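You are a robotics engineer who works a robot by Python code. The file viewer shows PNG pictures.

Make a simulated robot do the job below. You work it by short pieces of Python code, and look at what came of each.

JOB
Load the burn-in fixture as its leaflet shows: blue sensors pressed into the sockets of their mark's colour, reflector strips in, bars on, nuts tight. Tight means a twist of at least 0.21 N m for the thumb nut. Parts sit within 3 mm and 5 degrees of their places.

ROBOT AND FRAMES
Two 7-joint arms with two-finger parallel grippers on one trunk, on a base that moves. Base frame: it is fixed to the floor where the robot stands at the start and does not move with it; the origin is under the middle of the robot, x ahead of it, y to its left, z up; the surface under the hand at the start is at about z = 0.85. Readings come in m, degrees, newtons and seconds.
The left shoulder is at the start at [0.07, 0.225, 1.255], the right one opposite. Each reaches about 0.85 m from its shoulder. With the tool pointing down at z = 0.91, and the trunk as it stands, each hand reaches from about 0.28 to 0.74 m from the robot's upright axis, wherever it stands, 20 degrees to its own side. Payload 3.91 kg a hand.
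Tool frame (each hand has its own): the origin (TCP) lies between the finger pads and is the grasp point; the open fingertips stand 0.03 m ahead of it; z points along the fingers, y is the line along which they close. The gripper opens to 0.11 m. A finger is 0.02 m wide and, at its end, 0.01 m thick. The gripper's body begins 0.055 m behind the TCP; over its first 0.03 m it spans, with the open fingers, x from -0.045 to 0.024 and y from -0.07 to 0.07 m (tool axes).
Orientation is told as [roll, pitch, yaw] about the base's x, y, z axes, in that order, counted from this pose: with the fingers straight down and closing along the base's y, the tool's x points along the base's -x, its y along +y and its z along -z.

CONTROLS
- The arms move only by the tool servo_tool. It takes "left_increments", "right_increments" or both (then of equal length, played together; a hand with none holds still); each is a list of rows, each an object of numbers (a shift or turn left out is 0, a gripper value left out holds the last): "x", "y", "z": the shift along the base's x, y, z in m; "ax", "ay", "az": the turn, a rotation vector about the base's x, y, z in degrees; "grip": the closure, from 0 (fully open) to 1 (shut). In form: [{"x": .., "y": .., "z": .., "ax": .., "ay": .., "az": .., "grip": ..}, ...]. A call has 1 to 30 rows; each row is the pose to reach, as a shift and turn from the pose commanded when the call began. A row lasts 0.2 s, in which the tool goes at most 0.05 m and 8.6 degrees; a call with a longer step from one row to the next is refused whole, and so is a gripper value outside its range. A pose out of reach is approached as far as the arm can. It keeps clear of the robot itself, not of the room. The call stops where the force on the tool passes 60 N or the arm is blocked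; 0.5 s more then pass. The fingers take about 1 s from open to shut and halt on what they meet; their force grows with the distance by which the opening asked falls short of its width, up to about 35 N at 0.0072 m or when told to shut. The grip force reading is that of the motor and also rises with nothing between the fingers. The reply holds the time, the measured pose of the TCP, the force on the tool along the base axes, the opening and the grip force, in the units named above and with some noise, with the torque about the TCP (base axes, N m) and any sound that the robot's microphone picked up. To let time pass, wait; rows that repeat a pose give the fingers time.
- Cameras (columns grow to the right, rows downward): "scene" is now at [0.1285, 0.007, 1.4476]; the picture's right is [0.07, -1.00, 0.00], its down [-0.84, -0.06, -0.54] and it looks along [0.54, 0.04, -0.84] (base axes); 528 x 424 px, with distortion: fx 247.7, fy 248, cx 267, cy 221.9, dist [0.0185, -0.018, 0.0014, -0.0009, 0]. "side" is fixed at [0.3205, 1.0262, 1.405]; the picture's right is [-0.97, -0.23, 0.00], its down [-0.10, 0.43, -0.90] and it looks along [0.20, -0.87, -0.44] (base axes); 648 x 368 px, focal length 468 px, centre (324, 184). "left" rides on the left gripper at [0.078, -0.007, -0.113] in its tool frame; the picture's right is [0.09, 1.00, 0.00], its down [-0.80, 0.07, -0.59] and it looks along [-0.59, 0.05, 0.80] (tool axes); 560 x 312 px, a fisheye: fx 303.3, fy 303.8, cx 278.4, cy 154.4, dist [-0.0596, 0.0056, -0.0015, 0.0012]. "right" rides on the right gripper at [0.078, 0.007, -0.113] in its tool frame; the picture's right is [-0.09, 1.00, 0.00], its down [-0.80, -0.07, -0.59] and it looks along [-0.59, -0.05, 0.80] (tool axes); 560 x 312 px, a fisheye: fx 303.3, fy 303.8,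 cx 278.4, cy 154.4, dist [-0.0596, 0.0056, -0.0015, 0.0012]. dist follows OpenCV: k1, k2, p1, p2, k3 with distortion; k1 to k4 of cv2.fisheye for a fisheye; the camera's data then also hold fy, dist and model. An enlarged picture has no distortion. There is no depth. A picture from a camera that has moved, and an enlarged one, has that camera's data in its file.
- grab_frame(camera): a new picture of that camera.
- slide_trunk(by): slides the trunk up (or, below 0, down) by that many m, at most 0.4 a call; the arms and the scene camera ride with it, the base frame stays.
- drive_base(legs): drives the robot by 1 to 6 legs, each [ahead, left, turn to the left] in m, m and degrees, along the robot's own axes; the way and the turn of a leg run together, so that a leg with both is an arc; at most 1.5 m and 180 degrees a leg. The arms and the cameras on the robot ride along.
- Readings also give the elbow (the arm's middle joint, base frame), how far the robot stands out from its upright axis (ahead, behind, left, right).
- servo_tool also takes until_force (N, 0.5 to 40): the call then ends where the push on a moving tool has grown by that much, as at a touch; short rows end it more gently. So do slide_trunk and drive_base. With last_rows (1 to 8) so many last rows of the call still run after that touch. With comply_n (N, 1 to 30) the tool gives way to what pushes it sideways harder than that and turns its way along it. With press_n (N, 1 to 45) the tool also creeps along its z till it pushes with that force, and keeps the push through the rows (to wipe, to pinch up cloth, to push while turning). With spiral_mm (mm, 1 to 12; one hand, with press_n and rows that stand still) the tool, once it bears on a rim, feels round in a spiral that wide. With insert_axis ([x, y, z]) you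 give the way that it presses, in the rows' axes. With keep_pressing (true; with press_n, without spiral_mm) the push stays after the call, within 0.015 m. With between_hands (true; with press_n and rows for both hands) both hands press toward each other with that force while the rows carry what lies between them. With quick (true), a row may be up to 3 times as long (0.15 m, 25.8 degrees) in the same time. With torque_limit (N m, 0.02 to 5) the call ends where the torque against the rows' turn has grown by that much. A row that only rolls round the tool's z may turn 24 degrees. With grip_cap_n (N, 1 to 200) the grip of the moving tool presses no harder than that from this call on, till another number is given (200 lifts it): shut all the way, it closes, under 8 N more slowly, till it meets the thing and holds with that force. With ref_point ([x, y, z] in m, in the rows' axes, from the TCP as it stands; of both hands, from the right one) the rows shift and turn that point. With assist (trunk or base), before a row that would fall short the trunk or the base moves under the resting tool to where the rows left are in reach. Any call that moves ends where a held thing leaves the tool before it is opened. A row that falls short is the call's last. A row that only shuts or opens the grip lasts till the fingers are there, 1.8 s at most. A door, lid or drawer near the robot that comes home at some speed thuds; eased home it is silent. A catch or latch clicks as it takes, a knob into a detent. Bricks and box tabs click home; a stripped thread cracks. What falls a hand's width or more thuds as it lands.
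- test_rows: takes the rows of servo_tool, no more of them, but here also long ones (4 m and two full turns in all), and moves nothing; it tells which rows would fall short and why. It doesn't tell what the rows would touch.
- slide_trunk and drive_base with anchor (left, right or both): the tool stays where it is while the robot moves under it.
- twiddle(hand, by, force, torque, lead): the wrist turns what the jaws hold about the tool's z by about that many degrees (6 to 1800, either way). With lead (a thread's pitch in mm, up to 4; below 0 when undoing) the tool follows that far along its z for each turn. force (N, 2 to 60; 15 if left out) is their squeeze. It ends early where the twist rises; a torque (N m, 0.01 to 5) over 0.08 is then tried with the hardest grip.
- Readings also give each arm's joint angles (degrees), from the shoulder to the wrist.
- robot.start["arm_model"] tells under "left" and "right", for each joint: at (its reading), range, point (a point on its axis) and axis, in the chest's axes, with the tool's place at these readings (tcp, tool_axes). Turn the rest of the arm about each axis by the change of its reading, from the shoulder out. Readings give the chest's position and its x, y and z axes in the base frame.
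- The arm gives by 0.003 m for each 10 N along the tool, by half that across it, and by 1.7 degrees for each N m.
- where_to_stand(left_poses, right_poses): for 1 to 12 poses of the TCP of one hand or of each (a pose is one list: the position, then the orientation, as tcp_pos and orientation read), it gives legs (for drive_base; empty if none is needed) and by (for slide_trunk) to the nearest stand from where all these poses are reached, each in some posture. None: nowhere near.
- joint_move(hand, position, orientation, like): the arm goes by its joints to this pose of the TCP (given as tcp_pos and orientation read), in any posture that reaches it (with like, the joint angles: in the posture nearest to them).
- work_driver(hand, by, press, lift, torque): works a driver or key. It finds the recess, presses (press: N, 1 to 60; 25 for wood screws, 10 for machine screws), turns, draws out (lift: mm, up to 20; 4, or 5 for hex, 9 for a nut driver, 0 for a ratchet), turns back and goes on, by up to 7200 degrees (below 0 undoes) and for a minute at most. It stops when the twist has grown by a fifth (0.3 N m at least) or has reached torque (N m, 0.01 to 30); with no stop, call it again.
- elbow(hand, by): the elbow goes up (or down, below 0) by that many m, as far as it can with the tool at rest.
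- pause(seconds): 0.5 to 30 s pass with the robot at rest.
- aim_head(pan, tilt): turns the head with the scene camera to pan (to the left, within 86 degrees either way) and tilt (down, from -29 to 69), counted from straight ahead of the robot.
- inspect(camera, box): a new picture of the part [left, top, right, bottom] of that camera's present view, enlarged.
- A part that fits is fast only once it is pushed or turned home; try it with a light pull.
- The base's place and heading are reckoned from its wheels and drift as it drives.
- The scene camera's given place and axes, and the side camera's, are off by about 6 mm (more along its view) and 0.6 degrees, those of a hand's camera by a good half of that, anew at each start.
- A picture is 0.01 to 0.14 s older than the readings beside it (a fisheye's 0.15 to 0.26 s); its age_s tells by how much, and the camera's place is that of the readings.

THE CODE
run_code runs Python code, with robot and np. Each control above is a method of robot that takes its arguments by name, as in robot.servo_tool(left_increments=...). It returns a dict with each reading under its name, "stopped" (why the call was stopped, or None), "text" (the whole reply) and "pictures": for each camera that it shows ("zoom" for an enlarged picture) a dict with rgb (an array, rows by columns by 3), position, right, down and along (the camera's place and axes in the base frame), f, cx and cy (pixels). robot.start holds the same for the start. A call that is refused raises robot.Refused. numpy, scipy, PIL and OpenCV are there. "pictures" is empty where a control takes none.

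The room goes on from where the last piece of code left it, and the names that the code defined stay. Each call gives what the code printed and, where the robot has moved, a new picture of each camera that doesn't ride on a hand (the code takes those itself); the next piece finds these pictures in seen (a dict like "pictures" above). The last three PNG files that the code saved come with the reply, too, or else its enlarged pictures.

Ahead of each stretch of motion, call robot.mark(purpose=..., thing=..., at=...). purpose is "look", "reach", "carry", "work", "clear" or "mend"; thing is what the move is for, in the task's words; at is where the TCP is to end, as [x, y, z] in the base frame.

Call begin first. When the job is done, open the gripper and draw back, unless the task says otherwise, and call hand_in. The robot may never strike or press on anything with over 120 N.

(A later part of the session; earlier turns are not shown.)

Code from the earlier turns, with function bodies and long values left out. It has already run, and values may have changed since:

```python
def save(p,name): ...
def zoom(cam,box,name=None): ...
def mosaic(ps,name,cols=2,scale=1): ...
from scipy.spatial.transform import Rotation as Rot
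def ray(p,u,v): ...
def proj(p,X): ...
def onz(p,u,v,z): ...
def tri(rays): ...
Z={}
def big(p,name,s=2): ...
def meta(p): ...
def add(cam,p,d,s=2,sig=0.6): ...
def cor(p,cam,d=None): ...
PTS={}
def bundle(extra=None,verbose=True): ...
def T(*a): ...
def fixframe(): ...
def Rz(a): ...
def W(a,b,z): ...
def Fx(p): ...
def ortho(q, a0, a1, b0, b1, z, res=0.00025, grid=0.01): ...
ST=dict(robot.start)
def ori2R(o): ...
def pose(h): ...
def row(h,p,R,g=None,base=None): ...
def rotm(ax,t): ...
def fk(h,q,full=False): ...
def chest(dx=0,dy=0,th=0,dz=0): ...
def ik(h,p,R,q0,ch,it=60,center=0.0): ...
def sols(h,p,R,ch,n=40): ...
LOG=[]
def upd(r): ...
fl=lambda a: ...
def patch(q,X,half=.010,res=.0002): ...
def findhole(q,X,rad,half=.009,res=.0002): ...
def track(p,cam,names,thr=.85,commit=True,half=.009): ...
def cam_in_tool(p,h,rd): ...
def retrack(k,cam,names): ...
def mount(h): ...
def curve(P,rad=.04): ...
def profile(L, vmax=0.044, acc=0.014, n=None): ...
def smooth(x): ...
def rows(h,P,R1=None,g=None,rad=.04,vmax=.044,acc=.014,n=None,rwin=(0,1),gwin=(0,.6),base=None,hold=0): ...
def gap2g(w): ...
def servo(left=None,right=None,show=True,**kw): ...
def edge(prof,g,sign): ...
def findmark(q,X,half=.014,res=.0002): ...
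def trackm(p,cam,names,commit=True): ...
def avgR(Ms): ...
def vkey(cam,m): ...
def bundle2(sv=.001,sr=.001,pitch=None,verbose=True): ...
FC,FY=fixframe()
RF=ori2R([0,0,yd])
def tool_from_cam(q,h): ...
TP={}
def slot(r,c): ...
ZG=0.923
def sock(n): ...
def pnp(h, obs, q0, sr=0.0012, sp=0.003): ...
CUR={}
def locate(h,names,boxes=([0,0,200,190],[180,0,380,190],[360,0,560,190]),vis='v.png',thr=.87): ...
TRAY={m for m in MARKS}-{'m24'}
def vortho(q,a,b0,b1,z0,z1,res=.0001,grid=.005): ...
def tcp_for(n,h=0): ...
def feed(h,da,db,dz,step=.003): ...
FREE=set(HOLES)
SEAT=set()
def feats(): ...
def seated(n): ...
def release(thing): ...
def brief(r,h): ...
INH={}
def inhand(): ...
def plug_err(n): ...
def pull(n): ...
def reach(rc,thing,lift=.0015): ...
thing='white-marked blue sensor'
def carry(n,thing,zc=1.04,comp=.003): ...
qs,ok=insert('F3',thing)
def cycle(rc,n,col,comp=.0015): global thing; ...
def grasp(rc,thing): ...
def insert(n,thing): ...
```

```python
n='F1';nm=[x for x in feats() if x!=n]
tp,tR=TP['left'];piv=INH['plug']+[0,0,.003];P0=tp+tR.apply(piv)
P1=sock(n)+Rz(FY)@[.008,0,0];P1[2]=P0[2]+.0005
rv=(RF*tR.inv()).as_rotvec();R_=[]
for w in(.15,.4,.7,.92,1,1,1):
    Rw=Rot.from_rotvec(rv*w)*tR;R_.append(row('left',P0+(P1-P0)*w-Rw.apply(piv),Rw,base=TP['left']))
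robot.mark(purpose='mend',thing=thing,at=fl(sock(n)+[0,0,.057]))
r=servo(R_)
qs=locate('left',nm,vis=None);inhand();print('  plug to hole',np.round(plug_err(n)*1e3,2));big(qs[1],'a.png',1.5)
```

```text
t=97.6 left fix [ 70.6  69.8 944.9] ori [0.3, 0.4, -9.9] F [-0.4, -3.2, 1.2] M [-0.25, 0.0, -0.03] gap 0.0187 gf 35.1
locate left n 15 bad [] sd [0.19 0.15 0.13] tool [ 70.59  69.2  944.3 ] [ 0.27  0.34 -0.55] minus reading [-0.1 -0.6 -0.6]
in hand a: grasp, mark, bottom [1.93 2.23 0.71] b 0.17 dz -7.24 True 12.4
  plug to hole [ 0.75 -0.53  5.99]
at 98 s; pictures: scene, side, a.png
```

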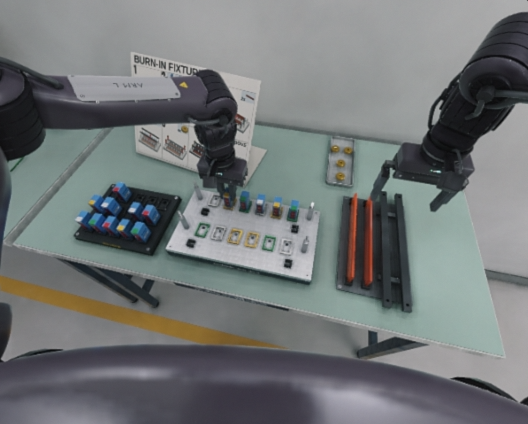

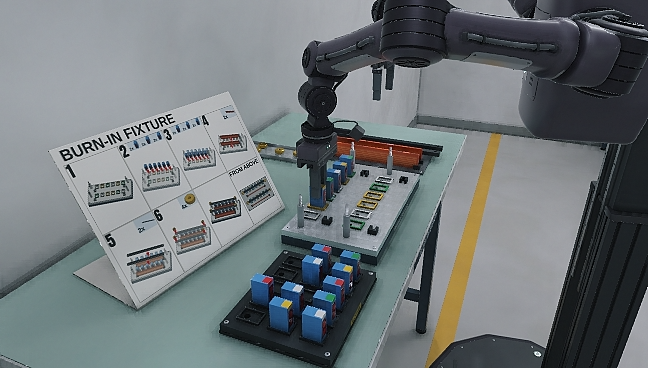

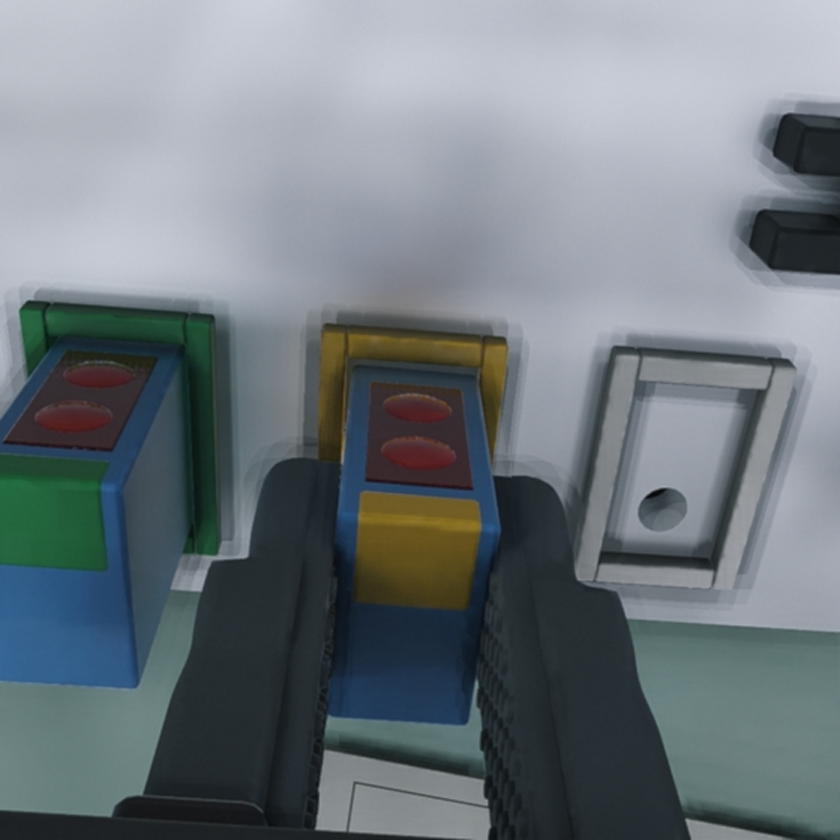

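```python
INH['plug'][0]=.0020+.008
def press_pull(n,db=0.):
    nm=[x for x in feats() if x!=n];d=Rz(FY)@[0,db,0]
    robot.mark(purpose='work',thing=thing,at=fl(sock(n)-[0,0,INH['dz']-.05]))
    r=servo([dict(x=float(d[0]),y=float(d[1]),z=0.)]*6,press_n=25)
    qs=locate('left',nm,vis=None);e=plug_err(n);print('  plug to hole',np.round(e*1e3,2))
    if e[2]<.009: return qs,False
    z0=TP['left'][0][2]
    r=servo([dict(z=.007)]+[dict(z=.0122)]*3)
    qs=locate('left',nm,vis=None);rise=TP['left'][0][2]-z0;print('  pull',r['left_force'][2],'rise',round(rise*1e3,2))
    ok=r['left_force'][2]<-1.5 and rise<.001
    if ok: seated(n)
    return qs,ok
qs,ok=press_pull('F1',-.0007);print(ok);big(qs[1],'a.png',1.2)
```

```text
t=99.0 left fix [ 70.8  70.1 940.3] ori [0.4, 0.1, -9.8] F [-5.5, -0.2, 24.8] M [-0.1, 0.04, -0.04] gap 0.0187 gf 34.5
    ['heard: snap']
locate left n 14 bad [] sd [0.18 0.19 0.18] tool [ 70.31  68.89 940.21] [ 0.45  0.1  -0.35] minus reading [-0.5 -1.2 -0.1]
  plug to hole [ 0.01 -0.46 10.05]
t=99.9 left fix [ 71.1  70.2 940.5] ori [0.4, 0.4, -10.0] F [0.0, -3.5, -1.9] M [-0.18, -0.02, -0.01] gap 0.0187 gf 34.9
locate left n 14 bad [] sd [0.18 0.2  0.21] tool [ 70.68  69.   940.42] [ 0.38  0.47 -0.47] minus reading [-0.4 -1.2 -0.1]
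  pull -1.9 rise 0.22
True
at 100 s; pictures: scene, side, a.png
```

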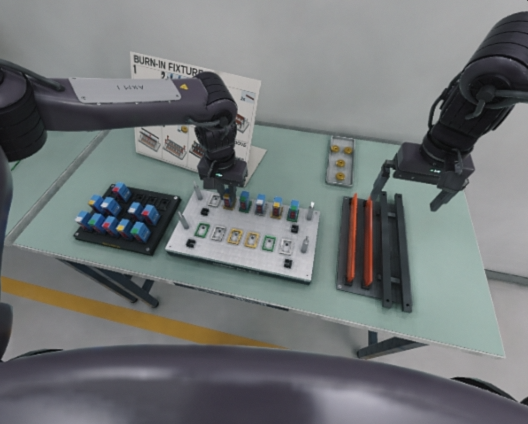

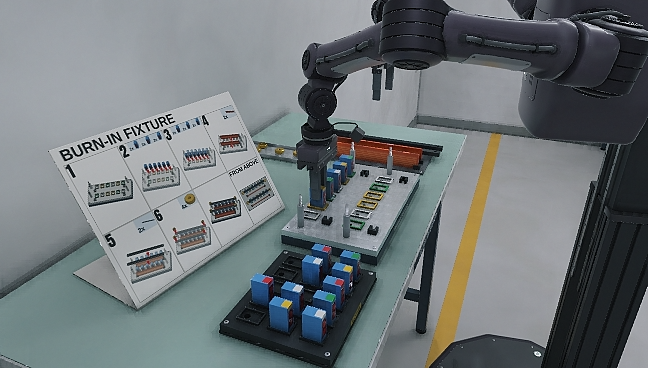

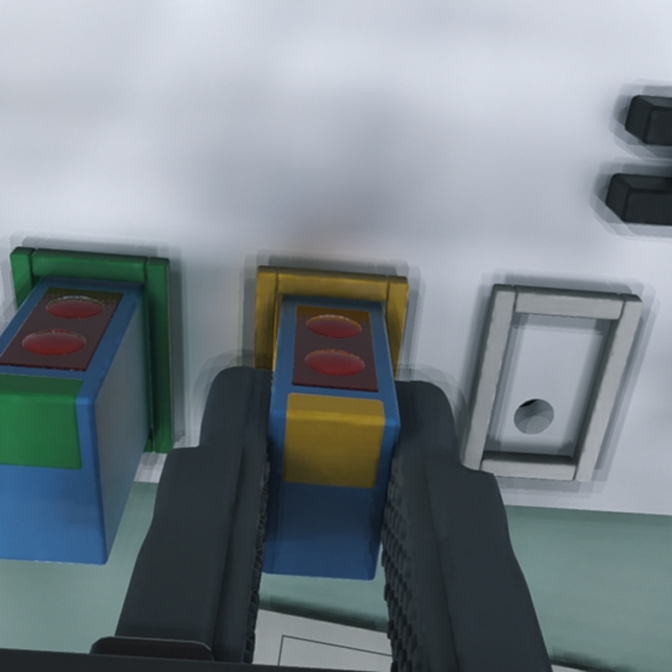

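```python
def insert(n,thing):
    t=sock(n)-Rz(FY)@[INH['plug'][0]-.008,0,INH['dz']-.05]
    nm=[x for x in feats() if x!=n]
    e=plug_err(n);dz=e[2]+.0022;d=Rz(FY)@[.9*e[0]+.0003,.95*e[1],0]
    r=servo([dict(x=float(d[0]*w),y=float(d[1]*w),z=float(dz*u)) for w,u in [(.55,.35),(.92,.75),(1,1)]],show=False);assert r['stopped'] is None
    locate('left',nm,vis=None);e=plug_err(n);print('  plug to hole',np.round(e*1e3,2),r['left_force'])
    assert np.hypot(e[0],e[1])<.003
    if e[2]>.001: 
        return press_pull(n)
    assert np.linalg.norm(r['left_force'])<2.5
    robot.mark(purpose='work',thing=thing,at=fl(t))
    r=servo([dict(z=0.)]*3,press_n=25,spiral_mm=3)
    qs=locate('left',nm,vis=None);e=plug_err(n);print('  plug to hole',np.round(e*1e3,2))
    ok=e[2]>.009 and pull(n)
    return qs,ok
def grasp(rc,thing):
    t=slot(*rc);t[2]=ZG+.0005;tt=t+Rz(FY)@[-.0002,.0008,0]
    R_=rows('left',[tt],RF,base=TP['left'],acc=.008)
    R_.append(dict(R_[-1],grip=1.0))
    r=servo(R_);assert r['stopped'] is None and .017<r['left_finger_gap']<.021
    TRAY.discard('m%d%d'%rc)
    qs=locate('left',feats(),vis=None)
    INH['a']=(Fx(slot(*rc))-Fx(TP['left'][0]))[0];INH['dz']=.9181-TP['left'][0][2]
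    return qs
cycle((1,3),'F0','white')
```

```text
t=104.2 left fix [-20.9 307.  954. ] ori [0.2, -0.1, -9.4] F [0.3, 0.2, 0.7] M [-0.01, -0.03, 0.0] gap 0.0306 gf 0.1
locate left n 20 bad [] sd [0.17 0.19 0.14] tool [-22.22 306.32 953.62] [ 0.23 -0.09 -0.02] minus reading [-1.3 -0.7 -0.4]
  target [-20.6 305.3 923.5]
t=105.9 left fix [-19.9 307.1 923.9] ori [0.2, 0.0, -9.4] F [-0.5, 1.0, 1.2] M [0.0, 0.01, -0.01] gap 0.0188 gf 34.9
locate left n 13 bad [] sd [0.16 0.16 0.12] tool [-20.67 305.73 924.35] [ 0.18 -0.07  0.04] minus reading [-0.8 -1.4  0.4]
t=109.4 left fix [ 72.9 115.5 958.3] ori [0.1, 0.3, -9.4] F [0.5, 0.5, -1.8] M [-0.01, 0.0, 0.02] gap 0.0188 gf 35.3
locate left n 14 bad [] sd [0.21 0.21 0.2 ] tool [ 72.75 114.22 959.52] [0.01 0.32 0.05] minus reading [-0.2 -1.3  1.2]
seated mF1 [ 0.41  0.12 14.94]
in hand a: grasp, mark, bottom [0.12 0.42 0.24] b 0.06 dz -6.25 True 7.9
plug to hole [ -0.43   0.85 -10.23]
locate left n 15 bad [] sd [0.18 0.18 0.15] tool [ 72.64 116.45 952.01] [0.   0.36 0.05] minus reading [-0.1 -0.4  0.9]
  plug to hole [-0.28 -1.37 -2.71] [-0.2, 0.2, -0.8]
t=113.9 left fix [ 71.8 115.9 939.9] ori [0.2, 0.3, -9.4] F [-2.2, -0.2, 1.6] M [-0.04, 0.1, -0.02] gap 0.0188 gf 34.7
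    ['the left tool went since the first touch: [0.0, -0.0002, -0.0059]', 'heard: snap', 'stopped in row 3 (left hand): it sank and bears again, or is held from two sides; the commanded pose is now the measured one']
locate left n 13 bad [] sd [0.19 0.2  0.18] tool [ 72.25 115.27 939.5 ] [0.01 0.53 0.08] minus reading [ 0.4 -0.7 -0.4]
  plug to hole [ 0.32 -0.2   9.82]
t=114.6 left fix [ 71.8 116.  939.9] ori [0.1, 0.3, -9.4] F [-2.1, -1.6, -2.3] M [-0.1, 0.13, -0.01] gap 0.0188 gf 35.8
locate left n 13 bad [] sd [0.19 0.16 0.13] tool [ 72.06 115.31 939.37] [-0.03  0.37  0.05] minus reading [ 0.3 -0.7 -0.5]
  pull -2.3 rise -0.13 depth 9.93
F0 OK
at 115 s; pictures: scene, side, F0.png
```

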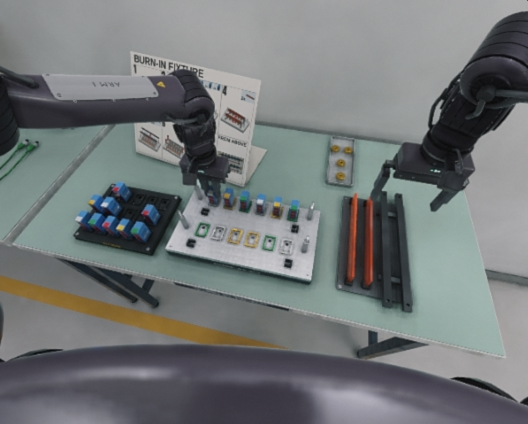

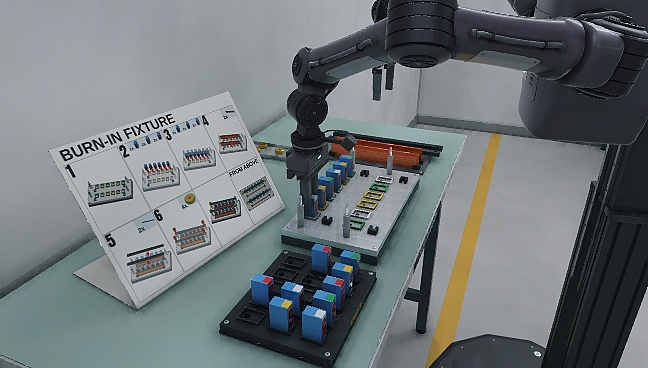

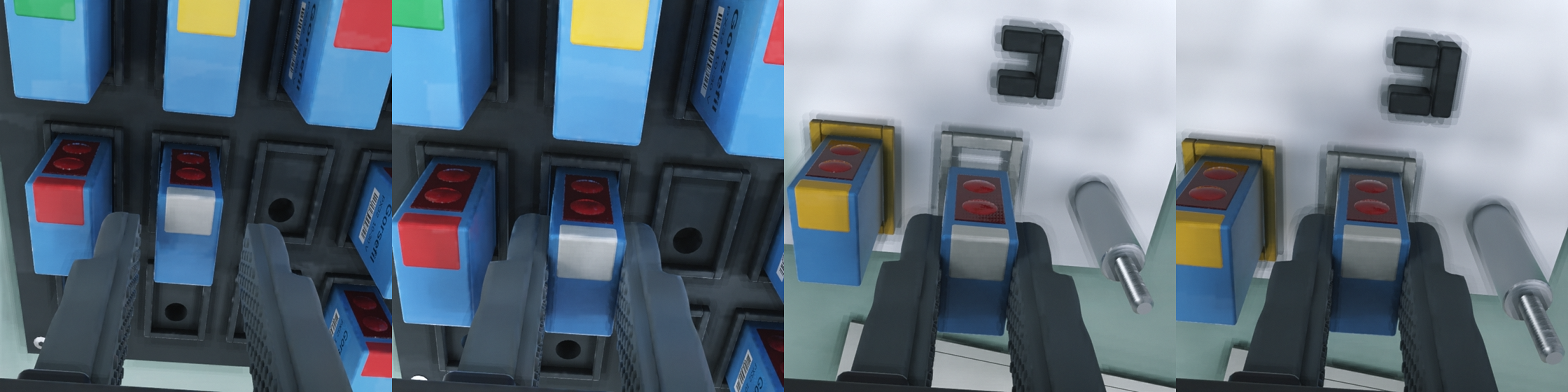

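```python
cycle((1,1),'N5','white',comp=.002)
```

```text
t=118.5 left fix [-19.2 385.  957.1] ori [0.0, -0.4, -9.4] F [0.4, -1.3, 0.0] M [-0.01, -0.01, -0.02] gap 0.031 gf 0.1
locate left n 19 bad [] sd [0.19 0.19 0.16] tool [-20.43 385.38 957.34] [-0.05 -0.49  0.02] minus reading [-1.2  0.4  0.2]
  target [-20.5 385.4 923.5]
t=120.9 left fix [-20.3 384.8 923.1] ori [0.0, -0.2, -9.3] F [0.6, 0.2, 0.5] M [0.02, -0.01, 0.0] gap 0.0189 gf 34.6
locate left n 12 bad [] sd [0.15 0.15 0.14] tool [-20.5  386.07 922.83] [-0.1  -0.24  0.03] minus reading [-0.2  1.3 -0.3]
t=125.8 left fix [ -28.5 -115.3  957.3] ori [0.4, 0.2, -9.3] F [0.3, -0.7, -0.7] M [0.0, -0.02, -0.04] gap 0.0189 gf 34.4
locate left n 7 bad [] sd [0.27 0.29 0.35] tool [ -28.74 -116.78  955.91] [0.27 0.2  0.05] minus reading [-0.2 -1.5 -1.4]
in hand a: grasp, mark, bottom [-0.05  0.36  0.05] b 0.06 dz -4.73 True 7.3
plug to hole [-1.13  1.15 -8.15]
locate left n 7 bad [] sd [0.3  0.3  0.36] tool [ -29.81 -114.48  950.3 ] [0.33 0.29 0.07] minus reading [ 0.3 -1.9  1.1]
  plug to hole [ 0.04 -1.21 -2.53] [-1.0, 0.0, -0.4]
t=132.2 left fix [ -29.3 -115.5  939.6] ori [0.9, -0.1, -9.2] F [-1.6, 0.9, 2.0] M [-0.03, 0.15, 0.01] gap 0.0189 gf 35.5
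    ['the left tool went since the first touch: [-0.0005, -0.0021, -0.0099]', 'heard: snap', 'stopped in row 3 (left hand): it sank and bears again, or is held from two sides; the commanded pose is now the measured one']
locate left n 6 bad [] sd [0.26 0.28 0.31] tool [ -30.48 -116.15  938.1 ] [ 0.91 -0.19  0.1 ] minus reading [-1.2 -0.6 -1.5]
  plug to hole [ 0.17 -0.2   9.6 ]
t=132.8 left fix [ -29.3 -115.6  939.6] ori [0.9, -0.1, -9.2] F [-1.8, -0.4, -6.7] M [-0.06, 0.15, 0.0] gap 0.0189 gf 35.0
locate left n 6 bad [] sd [0.26 0.28 0.3 ] tool [ -30.45 -116.13  938.16] [ 0.91 -0.15  0.08] minus reading [-1.2 -0.5 -1.4]
  pull -6.7 rise 0.06 depth 9.54
N5 OK
at 133 s; pictures: scene, side, N5.png
```

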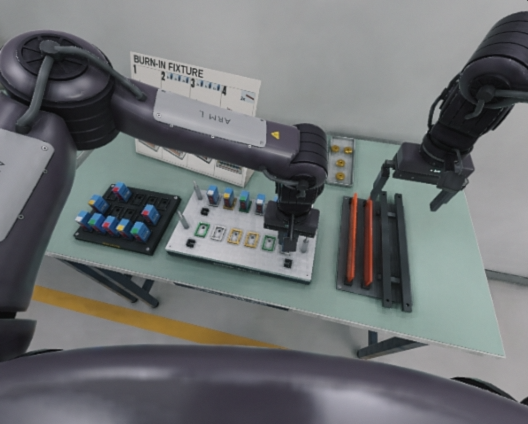

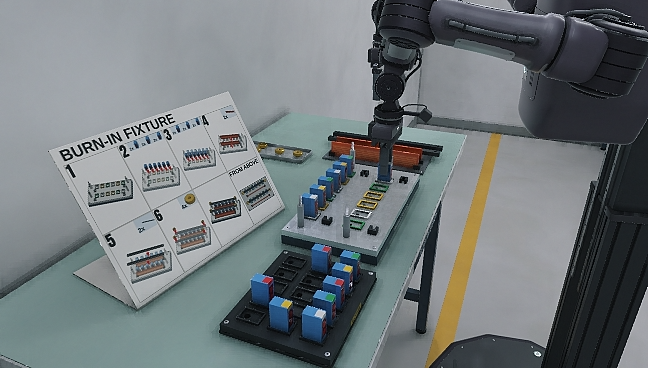

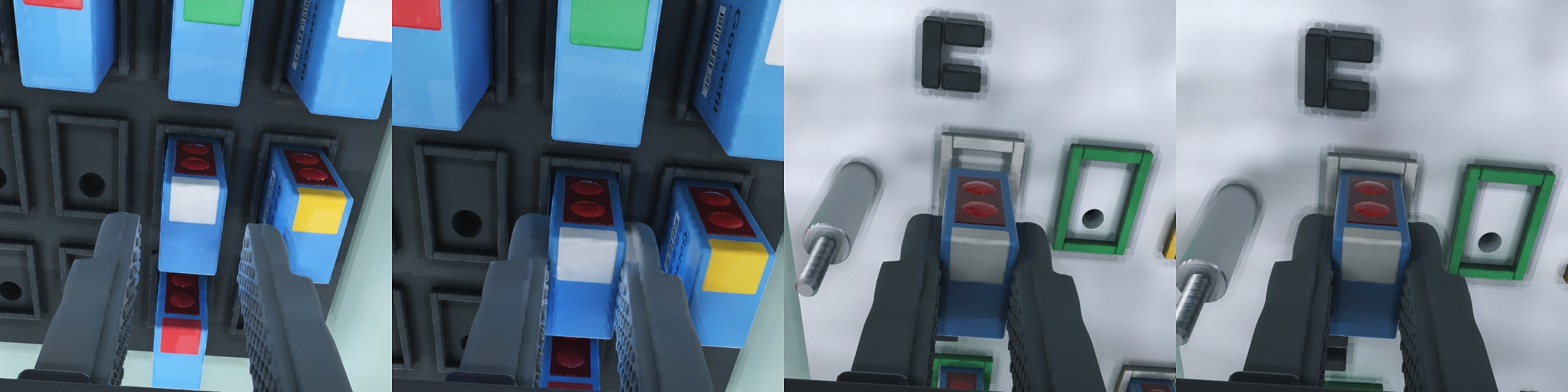

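```python
print(LOG[-1]['time'],ST['left_finger_gap'],sorted(FREE),sorted(TRAY),thing)
qs=locate('left',feats(),vis=None);big(qs[1],'a.png',1.2)
```

```text
132.8 0.0189 ['N0', 'N1', 'N2', 'N3', 'N4'] ['m00', 'm01', 'm02', 'm03', 'm04', 'm10', 'm14', 'm21'] white-marked blue sensor
locate left n 6 bad [] sd [0.26 0.28 0.3 ] tool [ -30.45 -116.13  938.15] [ 0.91 -0.15  0.08] minus reading [-1.2 -0.5 -1.4]
at 133 s; pictures: a.png
```

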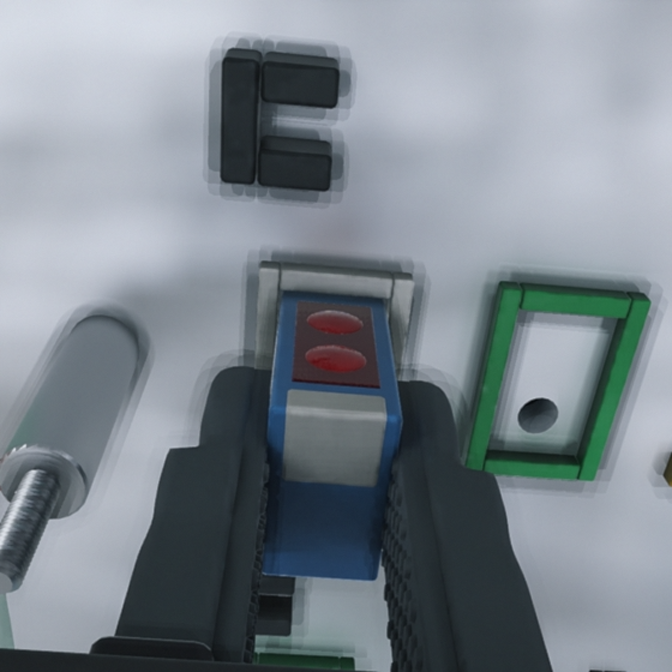

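```python
cycle((0,4),'N4','green') and cycle((0,3),'N3','yellow')
```

```text
t=138.3 left fix [-74.9 263.5 956.5] ori [0.1, -0.5, -9.4] F [-0.1, 0.5, -0.4] M [-0.01, 0.0, 0.0] gap 0.031 gf 0.0
locate left n 20 bad [] sd [0.18 0.23 0.16] tool [-76.19 265.11 956.29] [ 0.07 -0.54  0.07] minus reading [-1.3  1.6 -0.2]
  target [-76.7 265.3 923.5]
t=140.3 left fix [-77.  265.1 926.1] ori [-0.2, 0.2, -9.5] F [-0.1, 0.4, 0.4] M [0.0, 0.04, 0.01] gap 0.0188 gf 35.0
locate left n 10 bad [] sd [0.2  0.21 0.19] tool [-77.28 264.1  924.36] [-0.12  0.14 -0.06] minus reading [-0.3 -1.  -1.7]
t=144.6 left fix [-28.2 -66.7 958.6] ori [-0.2, 0.2, -9.5] F [-0.7, -0.5, -0.8] M [0.02, 0.01, 0.02] gap 0.0188 gf 34.9
locate left n 7 bad [] sd [0.26 0.31 0.28] tool [-29.55 -68.06 957.39] [-0.09  0.16 -0.01] minus reading [-1.4 -1.4 -1.2]
seated mN5 [ 0.86 -0.94 15.24]
in hand a: grasp, mark, bottom [0.58 0.91 1.  ] b 0.08 dz -6.26 True 7.8
plug to hole [-1.17 -1.09 -8.11]
locate left n 7 bad [] sd [0.29 0.27 0.24] tool [-30.2  -68.06 952.9 ] [-0.03  0.24 -0.02] minus reading [-1.1 -0.6  1.4]
  plug to hole [-0.42 -1.16 -3.6 ] [0.4, 0.5, -0.4]
t=149.4 left fix [-29.  -68.4 939.6] ori [0.4, 0.6, -9.6] F [-3.3, 0.6, 2.5] M [-0.05, 0.1, -0.01] gap 0.0188 gf 35.5
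    ['the left tool went since the first touch: [0.0001, -0.0005, -0.0058]', 'heard: snap', 'stopped in row 3 (left hand): it sank and bears again, or is held from two sides; the commanded pose is now the measured one']
locate left n 6 bad [] sd [0.29 0.28 0.23] tool [-30.82 -69.42 939.44] [ 0.34  0.47 -0.22] minus reading [-1.8 -1.  -0.2]
  plug to hole [ 0.46 -0.2   9.89]
t=150.1 left fix [-29.  -68.3 939.6] ori [0.2, 0.6, -9.5] F [-2.2, -0.8, -6.6] M [-0.07, 0.18, 0.03] gap 0.0188 gf 35.7
locate left n 6 bad [] sd [0.29 0.28 0.23] tool [-30.83 -69.39 939.57] [ 0.31  0.46 -0.2 ] minus reading [-1.8 -1.  -0. ]
  pull -6.6 rise 0.13 depth 9.76
N4 OK
t=155.8 left fix [-73.  304.9 957.6] ori [-0.1, -0.6, -9.0] F [0.0, -0.8, -0.4] M [0.0, 0.02, -0.01] gap 0.0311 gf 0.1
locate left n 14 bad [] sd [0.21 0.23 0.19] tool [-74.75 305.82 957.43] [-0.06 -0.71  0.39] minus reading [-1.7  0.9 -0.2]
  target [-76.7 305.3 923.5]
t=158.3 left fix [-76.5 304.4 924.5] ori [-0.2, 0.2, -9.6] F [-0.8, -0.5, 0.2] M [0.02, -0.02, 0.02] gap 0.0187 gf 34.5
locate left n 7 bad [] sd [0.24 0.21 0.21] tool [-77.71 304.49 923.38] [-0.23  0.09 -0.23] minus reading [-1.2  0.1 -1.1]
t=162.7 left fix [-31.7 -21.8 956.4] ori [0.3, 0.3, -9.6] F [0.6, 0.0, -0.5] M [0.0, 0.0, 0.04] gap 0.0187 gf 35.0
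locate left n 8 bad [] sd [0.24 0.26 0.2 ] tool [-31.48 -23.01 955.82] [ 0.34  0.27 -0.1 ] minus reading [ 0.2 -1.3 -0.6]
seated mN4 [ 0.29 -0.27 14.39]
in hand a: grasp, mark, bottom [1.01 1.18 1.32] b 0.05 dz -5.28 True 7.1
plug to hole [ 0.55 -0.49 -7.51]
locate left n 8 bad [] sd [0.29 0.25 0.2 ] tool [-30.24 -23.16 951.24] [ 0.29  0.27 -0.09] minus reading [-0.8 -0.9 -0.5]
  plug to hole [-0.68 -0.29 -2.92] [-0.2, 0.0, -0.7]
t=167.5 left fix [-29.8 -22.8 939.3] ori [0.2, 0.5, -9.6] F [-2.6, 0.4, 2.5] M [0.04, 0.11, -0.02] gap 0.0187 gf 34.9
    ['the left tool went since the first touch: [0.0004, 0.0001, -0.006]', 'heard: snap', 'stopped in row 3 (left hand): it sank and bears again, or is held from two sides; the commanded pose is now the measured one']
locate left n 7 bad [] sd [0.28 0.23 0.18] tool [-31.13 -23.03 938.55] [ 0.12  0.48 -0.19] minus reading [-1.4 -0.3 -0.8]
  plug to hole [ 0.45 -0.21  9.8 ]
t=168.2 left fix [-29.8 -22.8 939.3] ori [0.1, 0.4, -9.6] F [-1.7, -0.7, -8.2] M [-0.01, 0.15, 0.0] gap 0.0187 gf 34.9
locate left n 7 bad [] sd [0.29 0.24 0.19] tool [-31.14 -22.94 938.61] [ 0.06  0.47 -0.2 ] minus reading [-1.4 -0.2 -0.7]
  pull -8.2 rise 0.07 depth 9.74
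N3 OK
at 168 s; pictures: scene, side, N4.png, N3.png
```

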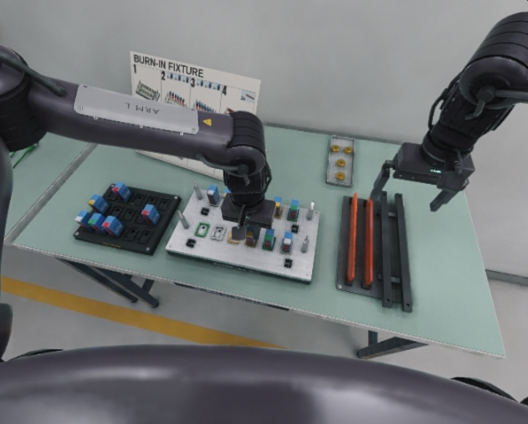

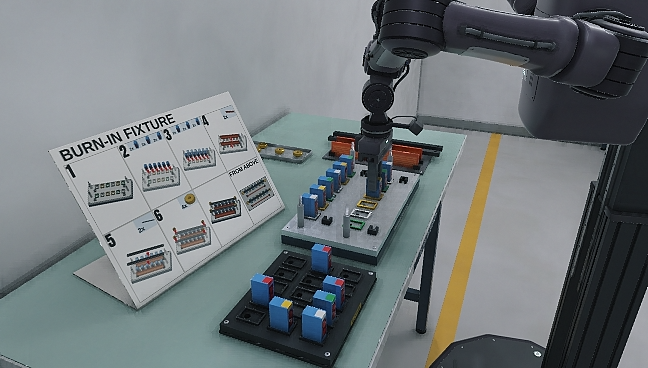

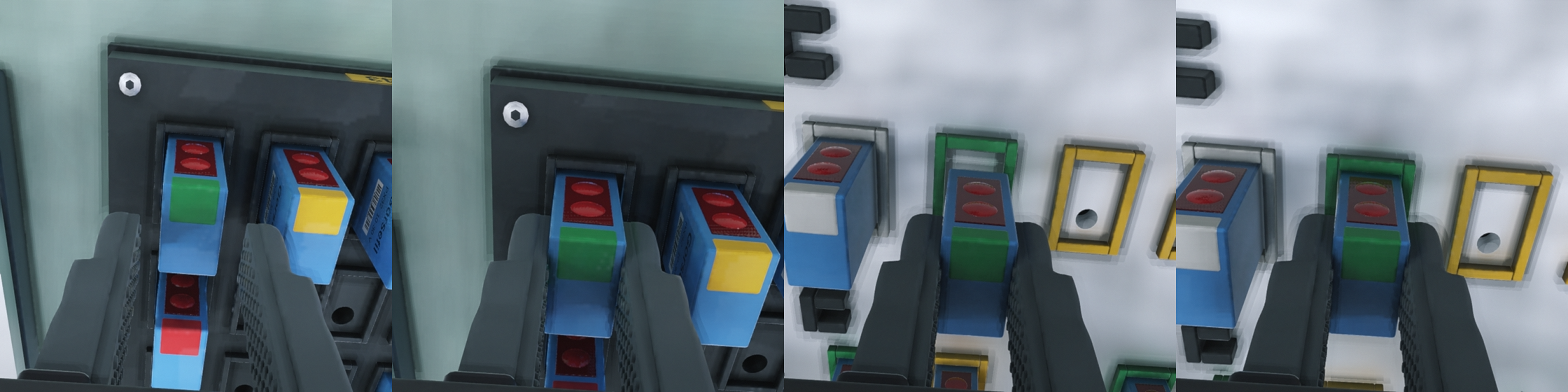

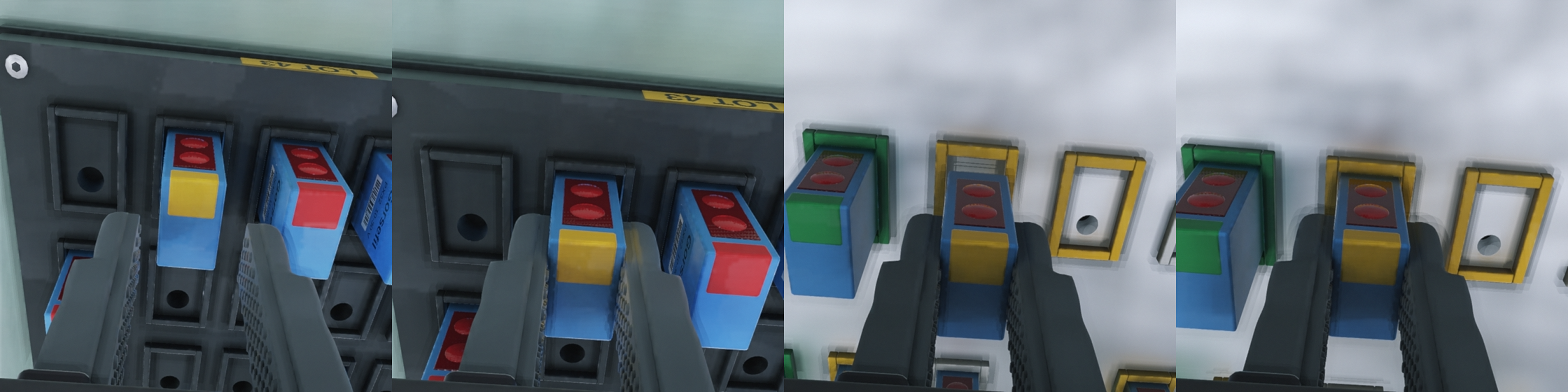

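```python
def pull(n):
    nm=[x for x in feats() if x!=n];z0=TP['left'][0][2];f0=ST['left_force'][2]
    r=servo([dict(z=float(.0016+max(f0,0)/2600))]*3)
    qs=locate('left',nm,vis=None);rise=TP['left'][0][2]-z0;print('  pull',r['left_force'][2],'rise',round(rise*1e3,2),'depth',round(plug_err(n)[2]*1e3,2))
    ok=r['left_force'][2]<-1.5 and rise<.001
    if ok: seated(n)
    return ok
cycle((1,0),'N2','yellow') and cycle((0,0),'N1','white')
```

```text
t=174.3 left fix [-18.8 422.6 957.5] ori [0.1, -0.3, -9.6] F [-0.8, 0.0, 0.0] M [-0.02, 0.02, 0.02] gap 0.0308 gf 0.0
locate left n 12 bad [] sd [0.22 0.24 0.28] tool [-19.75 423.84 957.16] [ 0.   -0.37 -0.2 ] minus reading [-1.   1.2 -0.3]
  target [-20.6 425.4 923.5]
t=176.3 left fix [-21.1 426.  924.8] ori [0.0, -0.1, -9.2] F [0.1, 0.2, -0.2] M [-0.03, -0.01, -0.02] gap 0.0188 gf 34.9
locate left n 8 bad [] sd [0.17 0.21 0.23] tool [-20.96 425.21 923.35] [-0.14 -0.17  0.31] minus reading [ 0.2 -0.8 -1.4]
t=180.8 left fix [-29.5  23.4 954.7] ori [0.2, 0.1, -9.5] F [0.4, 0.2, 0.5] M [-0.01, 0.0, -0.01] gap 0.0188 gf 34.8
locate left n 8 bad [] sd [0.28 0.25 0.19] tool [-30.34  22.71 956.3 ] [ 0.14 -0.01 -0.01] minus reading [-0.8 -0.7  1.6]
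seated mN3 [ 0.6  -0.03 14.95]
in hand a: grasp, mark, bottom [0.41 0.85 0.65] b 0.04 dz -5.25 True 6.8
plug to hole [-0.31  0.09 -8.05]
locate left n 9 bad [] sd [0.24 0.25 0.19] tool [-29.48  24.39 951.12] [ 0.18  0.06 -0.05] minus reading [-0.5 -0.   1. ]
  plug to hole [-1.09 -1.64 -2.86] [-0.1, 0.2, 0.3]
t=188.6 left fix [-30.   23.3 937.4] ori [-0.1, 0.2, -9.8] F [-2.0, -0.4, 1.6] M [-0.01, 0.21, 0.0] gap 0.0188 gf 35.1
    ['the left tool went since the first touch: [-0.0013, -0.0011, -0.0099]', 'heard: snap', 'stopped in row 3 (left hand): it sank and bears again, or is held from two sides; the commanded pose is now the measured one']
locate left n 9 bad [] sd [0.23 0.28 0.19] tool [-30.94  23.23 938.52] [-0.14  0.25 -0.37] minus reading [-0.9 -0.1  1.1]
  plug to hole [ 0.59 -0.07  9.77]
t=189.2 left fix [-30.   23.3 937.5] ori [-0.2, 0.2, -9.8] F [-1.9, -0.7, -4.5] M [-0.06, 0.19, -0.01] gap 0.0188 gf 35.4
locate left n 9 bad [] sd [0.22 0.24 0.18] tool [-30.98  23.25 938.45] [-0.16  0.23 -0.38] minus reading [-1.  -0.1  0.9]
  pull -4.5 rise -0.08 depth 9.84
N2 OK
t=194.5 left fix [-75.3 423.5 956.8] ori [0.0, -0.5, -9.3] F [0.1, -0.9, -0.6] M [0.0, 0.0, 0.01] gap 0.0306 gf 0.1
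locate left n 12 bad [] sd [0.21 0.23 0.27] tool [-76.55 424.17 956.11] [ 0.04 -0.61  0.11] minus reading [-1.3  0.7 -0.7]
  target [-76.7 425.4 923.5]
t=196.6 left fix [-76.9 425.5 923.8] ori [-0.2, 0.0, -9.5] F [0.5, 0.0, -1.1] M [0.0, -0.02, -0.01] gap 0.019 gf 34.5
locate left n 5 bad [] sd [0.24 0.23 0.28] tool [-76.03 426.12 923.59] [-0.3  -0.    0.05] minus reading [ 0.9  0.7 -0.2]
t=200.8 left fix [-29.5  71.6 957.2] ori [0.2, 0.2, -9.3] F [0.0, -0.5, -0.2] M [0.03, -0.02, 0.01] gap 0.019 gf 35.2
locate left n 9 bad [] sd [0.25 0.25 0.16] tool [-30.27  68.66 958.37] [0.18 0.24 0.12] minus reading [-0.8 -2.9  1.2]
seated mN2 [ 0.2   0.45 14.91]
in hand a: grasp, mark, bottom [-0.67 -0.21 -0.39] b -0.02 dz -5.49 True 7.4
plug to hole [ 0.95  0.2  -9.84]
locate left n 8 bad [] sd [0.24 0.25 0.19] tool [-29.03  69.55 950.01] [0.19 0.2  0.11] minus reading [-0.5 -0.  -0.5]
  plug to hole [-0.33 -0.69 -1.49] [0.6, 0.8, -0.8]
t=205.6 left fix [-29.9  68.7 938.7] ori [0.0, 0.2, -9.3] F [-1.9, -0.3, 2.0] M [-0.06, 0.13, -0.01] gap 0.019 gf 35.0
    ['the left tool went since the first touch: [0.0, 0.0001, -0.006]', 'heard: snap', 'stopped in row 3 (left hand): it sank and bears again, or is held from two sides; the commanded pose is now the measured one']
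locate left n 8 bad [] sd [0.28 0.28 0.21] tool [-29.61  69.14 938.82] [-0.04  0.17  0.12] minus reading [0.3 0.4 0.1]
  plug to hole [ 0.21 -0.02  9.7 ]
t=206.3 left fix [-29.9  68.8 938.8] ori [0.0, 0.3, -9.3] F [-1.0, -1.0, -4.5] M [-0.09, 0.16, -0.02] gap 0.019 gf 34.5
locate left n 8 bad [] sd [0.24 0.23 0.17] tool [-29.62  69.16 938.67] [-0.07  0.19  0.11] minus reading [ 0.3  0.3 -0.1]
  pull -4.5 rise -0.14 depth 9.84
N1 OK
at 206 s; pictures: scene, side, N2.png, N1.png
```

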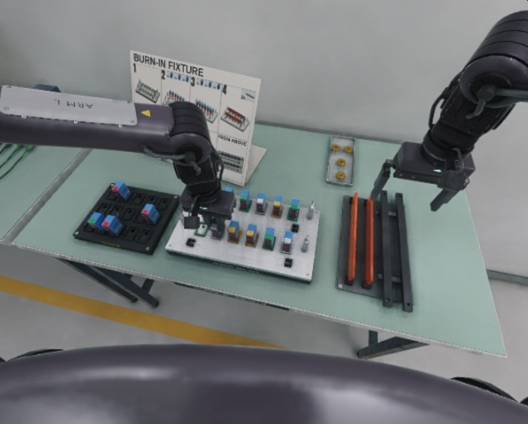

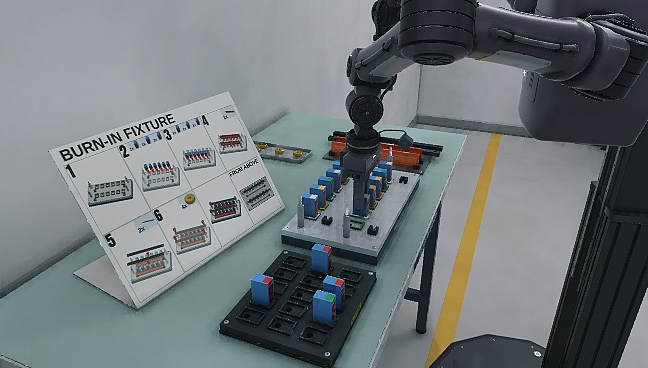

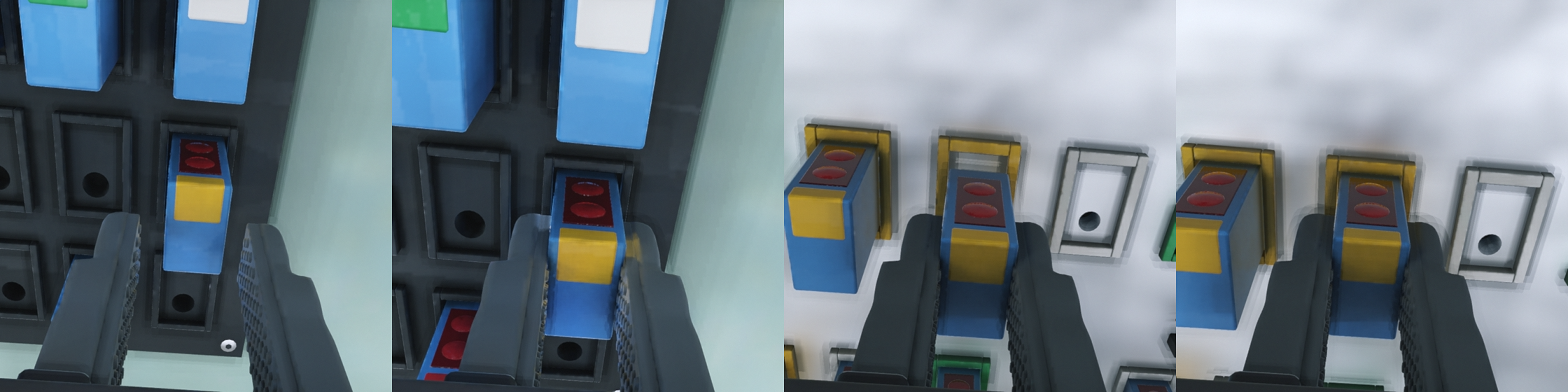

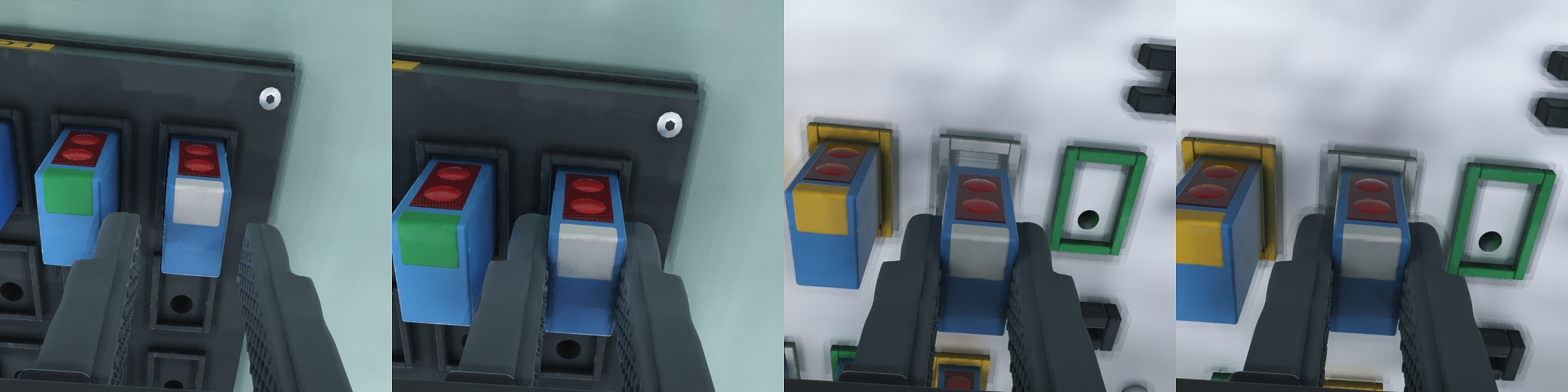

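```python
cycle((0,1),'N0','green')
```

```text
t=211.6 left fix [-75.4 383.4 957.4] ori [0.2, -0.3, -9.2] F [0.0, 0.1, 0.0] M [-0.02, 0.03, 0.02] gap 0.0309 gf 0.1
locate left n 10 bad [] sd [0.21 0.22 0.24] tool [-76.23 384.87 955.8 ] [ 0.2  -0.35  0.08] minus reading [-0.8  1.4 -1.6]
  target [-76.7 385.4 923.5]
t=213.6 left fix [-75.7 384.6 925.7] ori [0.1, -0.1, -9.5] F [0.0, 0.4, 0.4] M [0.05, -0.01, 0.0] gap 0.019 gf 35.1
locate left n 5 bad [] sd [0.25 0.22 0.34] tool [-76.78 383.58 924.2 ] [ 0.04 -0.22 -0.07] minus reading [-1.1 -1.  -1.5]
t=217.3 left fix [-29.3 118.6 957. ] ori [0.0, 0.1, -9.4] F [-0.1, 0.0, -0.6] M [0.0, 0.0, 0.0] gap 0.019 gf 35.1
locate left n 6 bad [] sd [0.34 0.25 0.18] tool [-30.1  116.4  956.92] [0.01 0.12 0.  ] minus reading [-0.8 -2.2 -0.1]
seated mN1 [ 0.47  0.27 15.32]
in hand a: grasp, mark, bottom [0.08 0.4  0.25] b -0.09 dz -6.1 True 8.5
plug to hole [-0.   -1.16 -7.8 ]
locate left n 6 bad [] sd [0.3  0.24 0.2 ] tool [-29.81 116.82 952.45] [-0.05  0.18  0.02] minus reading [-0.3  0.2 -0.5]
  plug to hole [-0.23 -1.52 -3.32] [-0.3, 0.0, 0.3]
t=223.7 left fix [-29.  115.5 940.3] ori [0.8, 0.1, -9.6] F [-1.2, 0.4, 1.9] M [-0.04, 0.08, -0.03] gap 0.019 gf 34.9
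    ['the left tool went since the first touch: [-0.0007, -0.0022, -0.0098]', 'heard: snap', 'stopped in row 3 (left hand): it sank and bears again, or is held from two sides; the commanded pose is now the measured one']
locate left n 7 bad [] sd [0.27 0.29 0.19] tool [-30.21 114.48 939.55] [ 0.76  0.01 -0.06] minus reading [-1.2 -1.  -0.8]
  plug to hole [-0.02 -0.11  9.55]
t=224.3 left fix [-28.9 115.5 940.3] ori [0.8, 0.2, -9.5] F [-2.0, -0.7, -4.4] M [-0.03, 0.15, 0.0] gap 0.019 gf 35.3
locate left n 7 bad [] sd [0.27 0.25 0.17] tool [-30.21 114.4  939.51] [ 0.81  0.05 -0.01] minus reading [-1.3 -1.1 -0.8]
  pull -4.4 rise -0.04 depth 9.6
N0 OK
at 224 s; pictures: scene, side, N0.png
```

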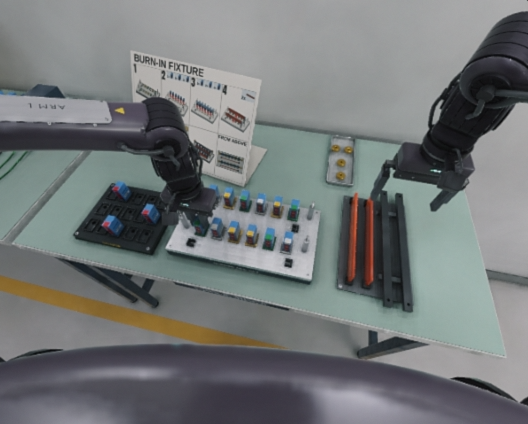

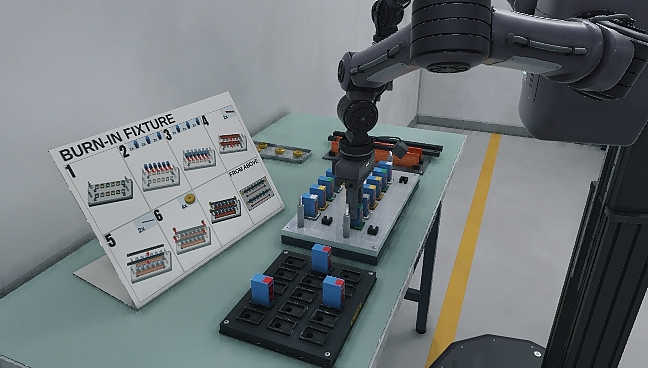

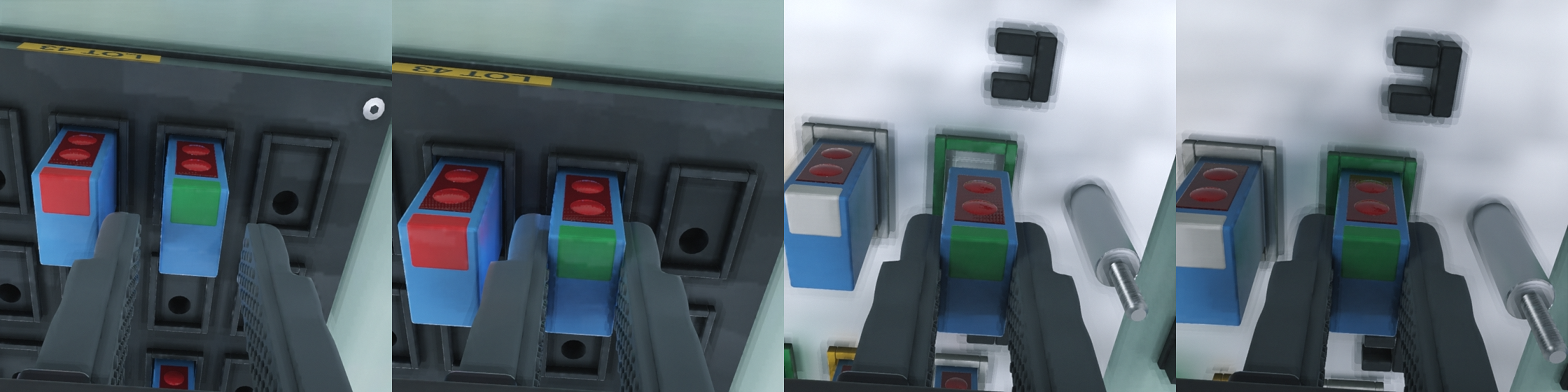

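```python
S=cor(Z['sc_rack'],'scene');D=cor(Z['sd_rack'],'side')
def T2(a,b):
    X,e=tri([ray(S,a[0]/2.5,a[1]/2.5),ray(D,b[0]/2,b[1]/2)]);return np.round(Fx(X)*1e3,1),round(e[0]*1e3,2)
print('s1 far',T2((516,97),(159,238)),'near',T2((492,735),(996,362)))
print('s2 far',T2((630,117),(208,193)),'near',T2((630,764),(1030,312)))
print('b1 far',T2((733,106),(172,192)),'near',T2((764,910),(1155,335)))
print('b2 far',T2((850,127),(222,149)),'near',T2((915,944),(1181,284)))
print('b1 end top',T2((723,946),(1194,352)),'bottom',T2((721,961),(1191,387)))
print('rNL',Fx(PTS['rNL'])*1e3,Fx(PTS['rFL'])*1e3)
qL=cor(zoom('left',[270,0,440,170]),'left',CUR['left']);big(qL,'a.png',1.8)
qs=locate('right',feats(),boxes=([360,0,560,170],),vis=None)
qR=cor(zoom('right',[190,0,370,190]),'right',CUR['right']);big(qR,'b.png',1.8)
Z['sd_clip']=zoom('side',[325,195,395,250]);big(Z['sd_clip'],'c.png',2)
```

```text
s1 far (array([ 179. , -278.4,  899.9]), np.float64(0.5)) near (array([ -80.4, -279.3,  900.1]), np.float64(0.87))
s2 far (array([ 179.4, -321. ,  899.5]), np.float64(0.68)) near (array([ -80.9, -320.7,  900.2]), np.float64(0.44))
b1 far (array([ 210.7, -367.1,  879.9]), np.float64(0.3)) near (array([-110.3, -367.3,  880. ]), np.float64(0.1))
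b2 far (array([ 210.3, -411.5,  879.7]), np.float64(0.25)) near (array([-110.3, -411.3,  880. ]), np.float64(0.26))
b1 end top (array([-124.4, -354.3,  881.6]), np.float64(0.13)) bottom (array([-124.3, -358.9,  868.3]), np.float64(0.31))
rNL [ -92.3661 -263.0859  856.8946] [ 192.7391 -264.4936  855.9467]
locate right n 10 bad [('mF2', np.float64(4.6))] sd [0.46 0.49 0.49] tool [  48.12 -338.93 1066.96] [ 0.25  0.15 -0.2 ] minus reading [ 0.4 -1.8 -1.3]
at 224 s; pictures: a.png, b.png, c.png
```

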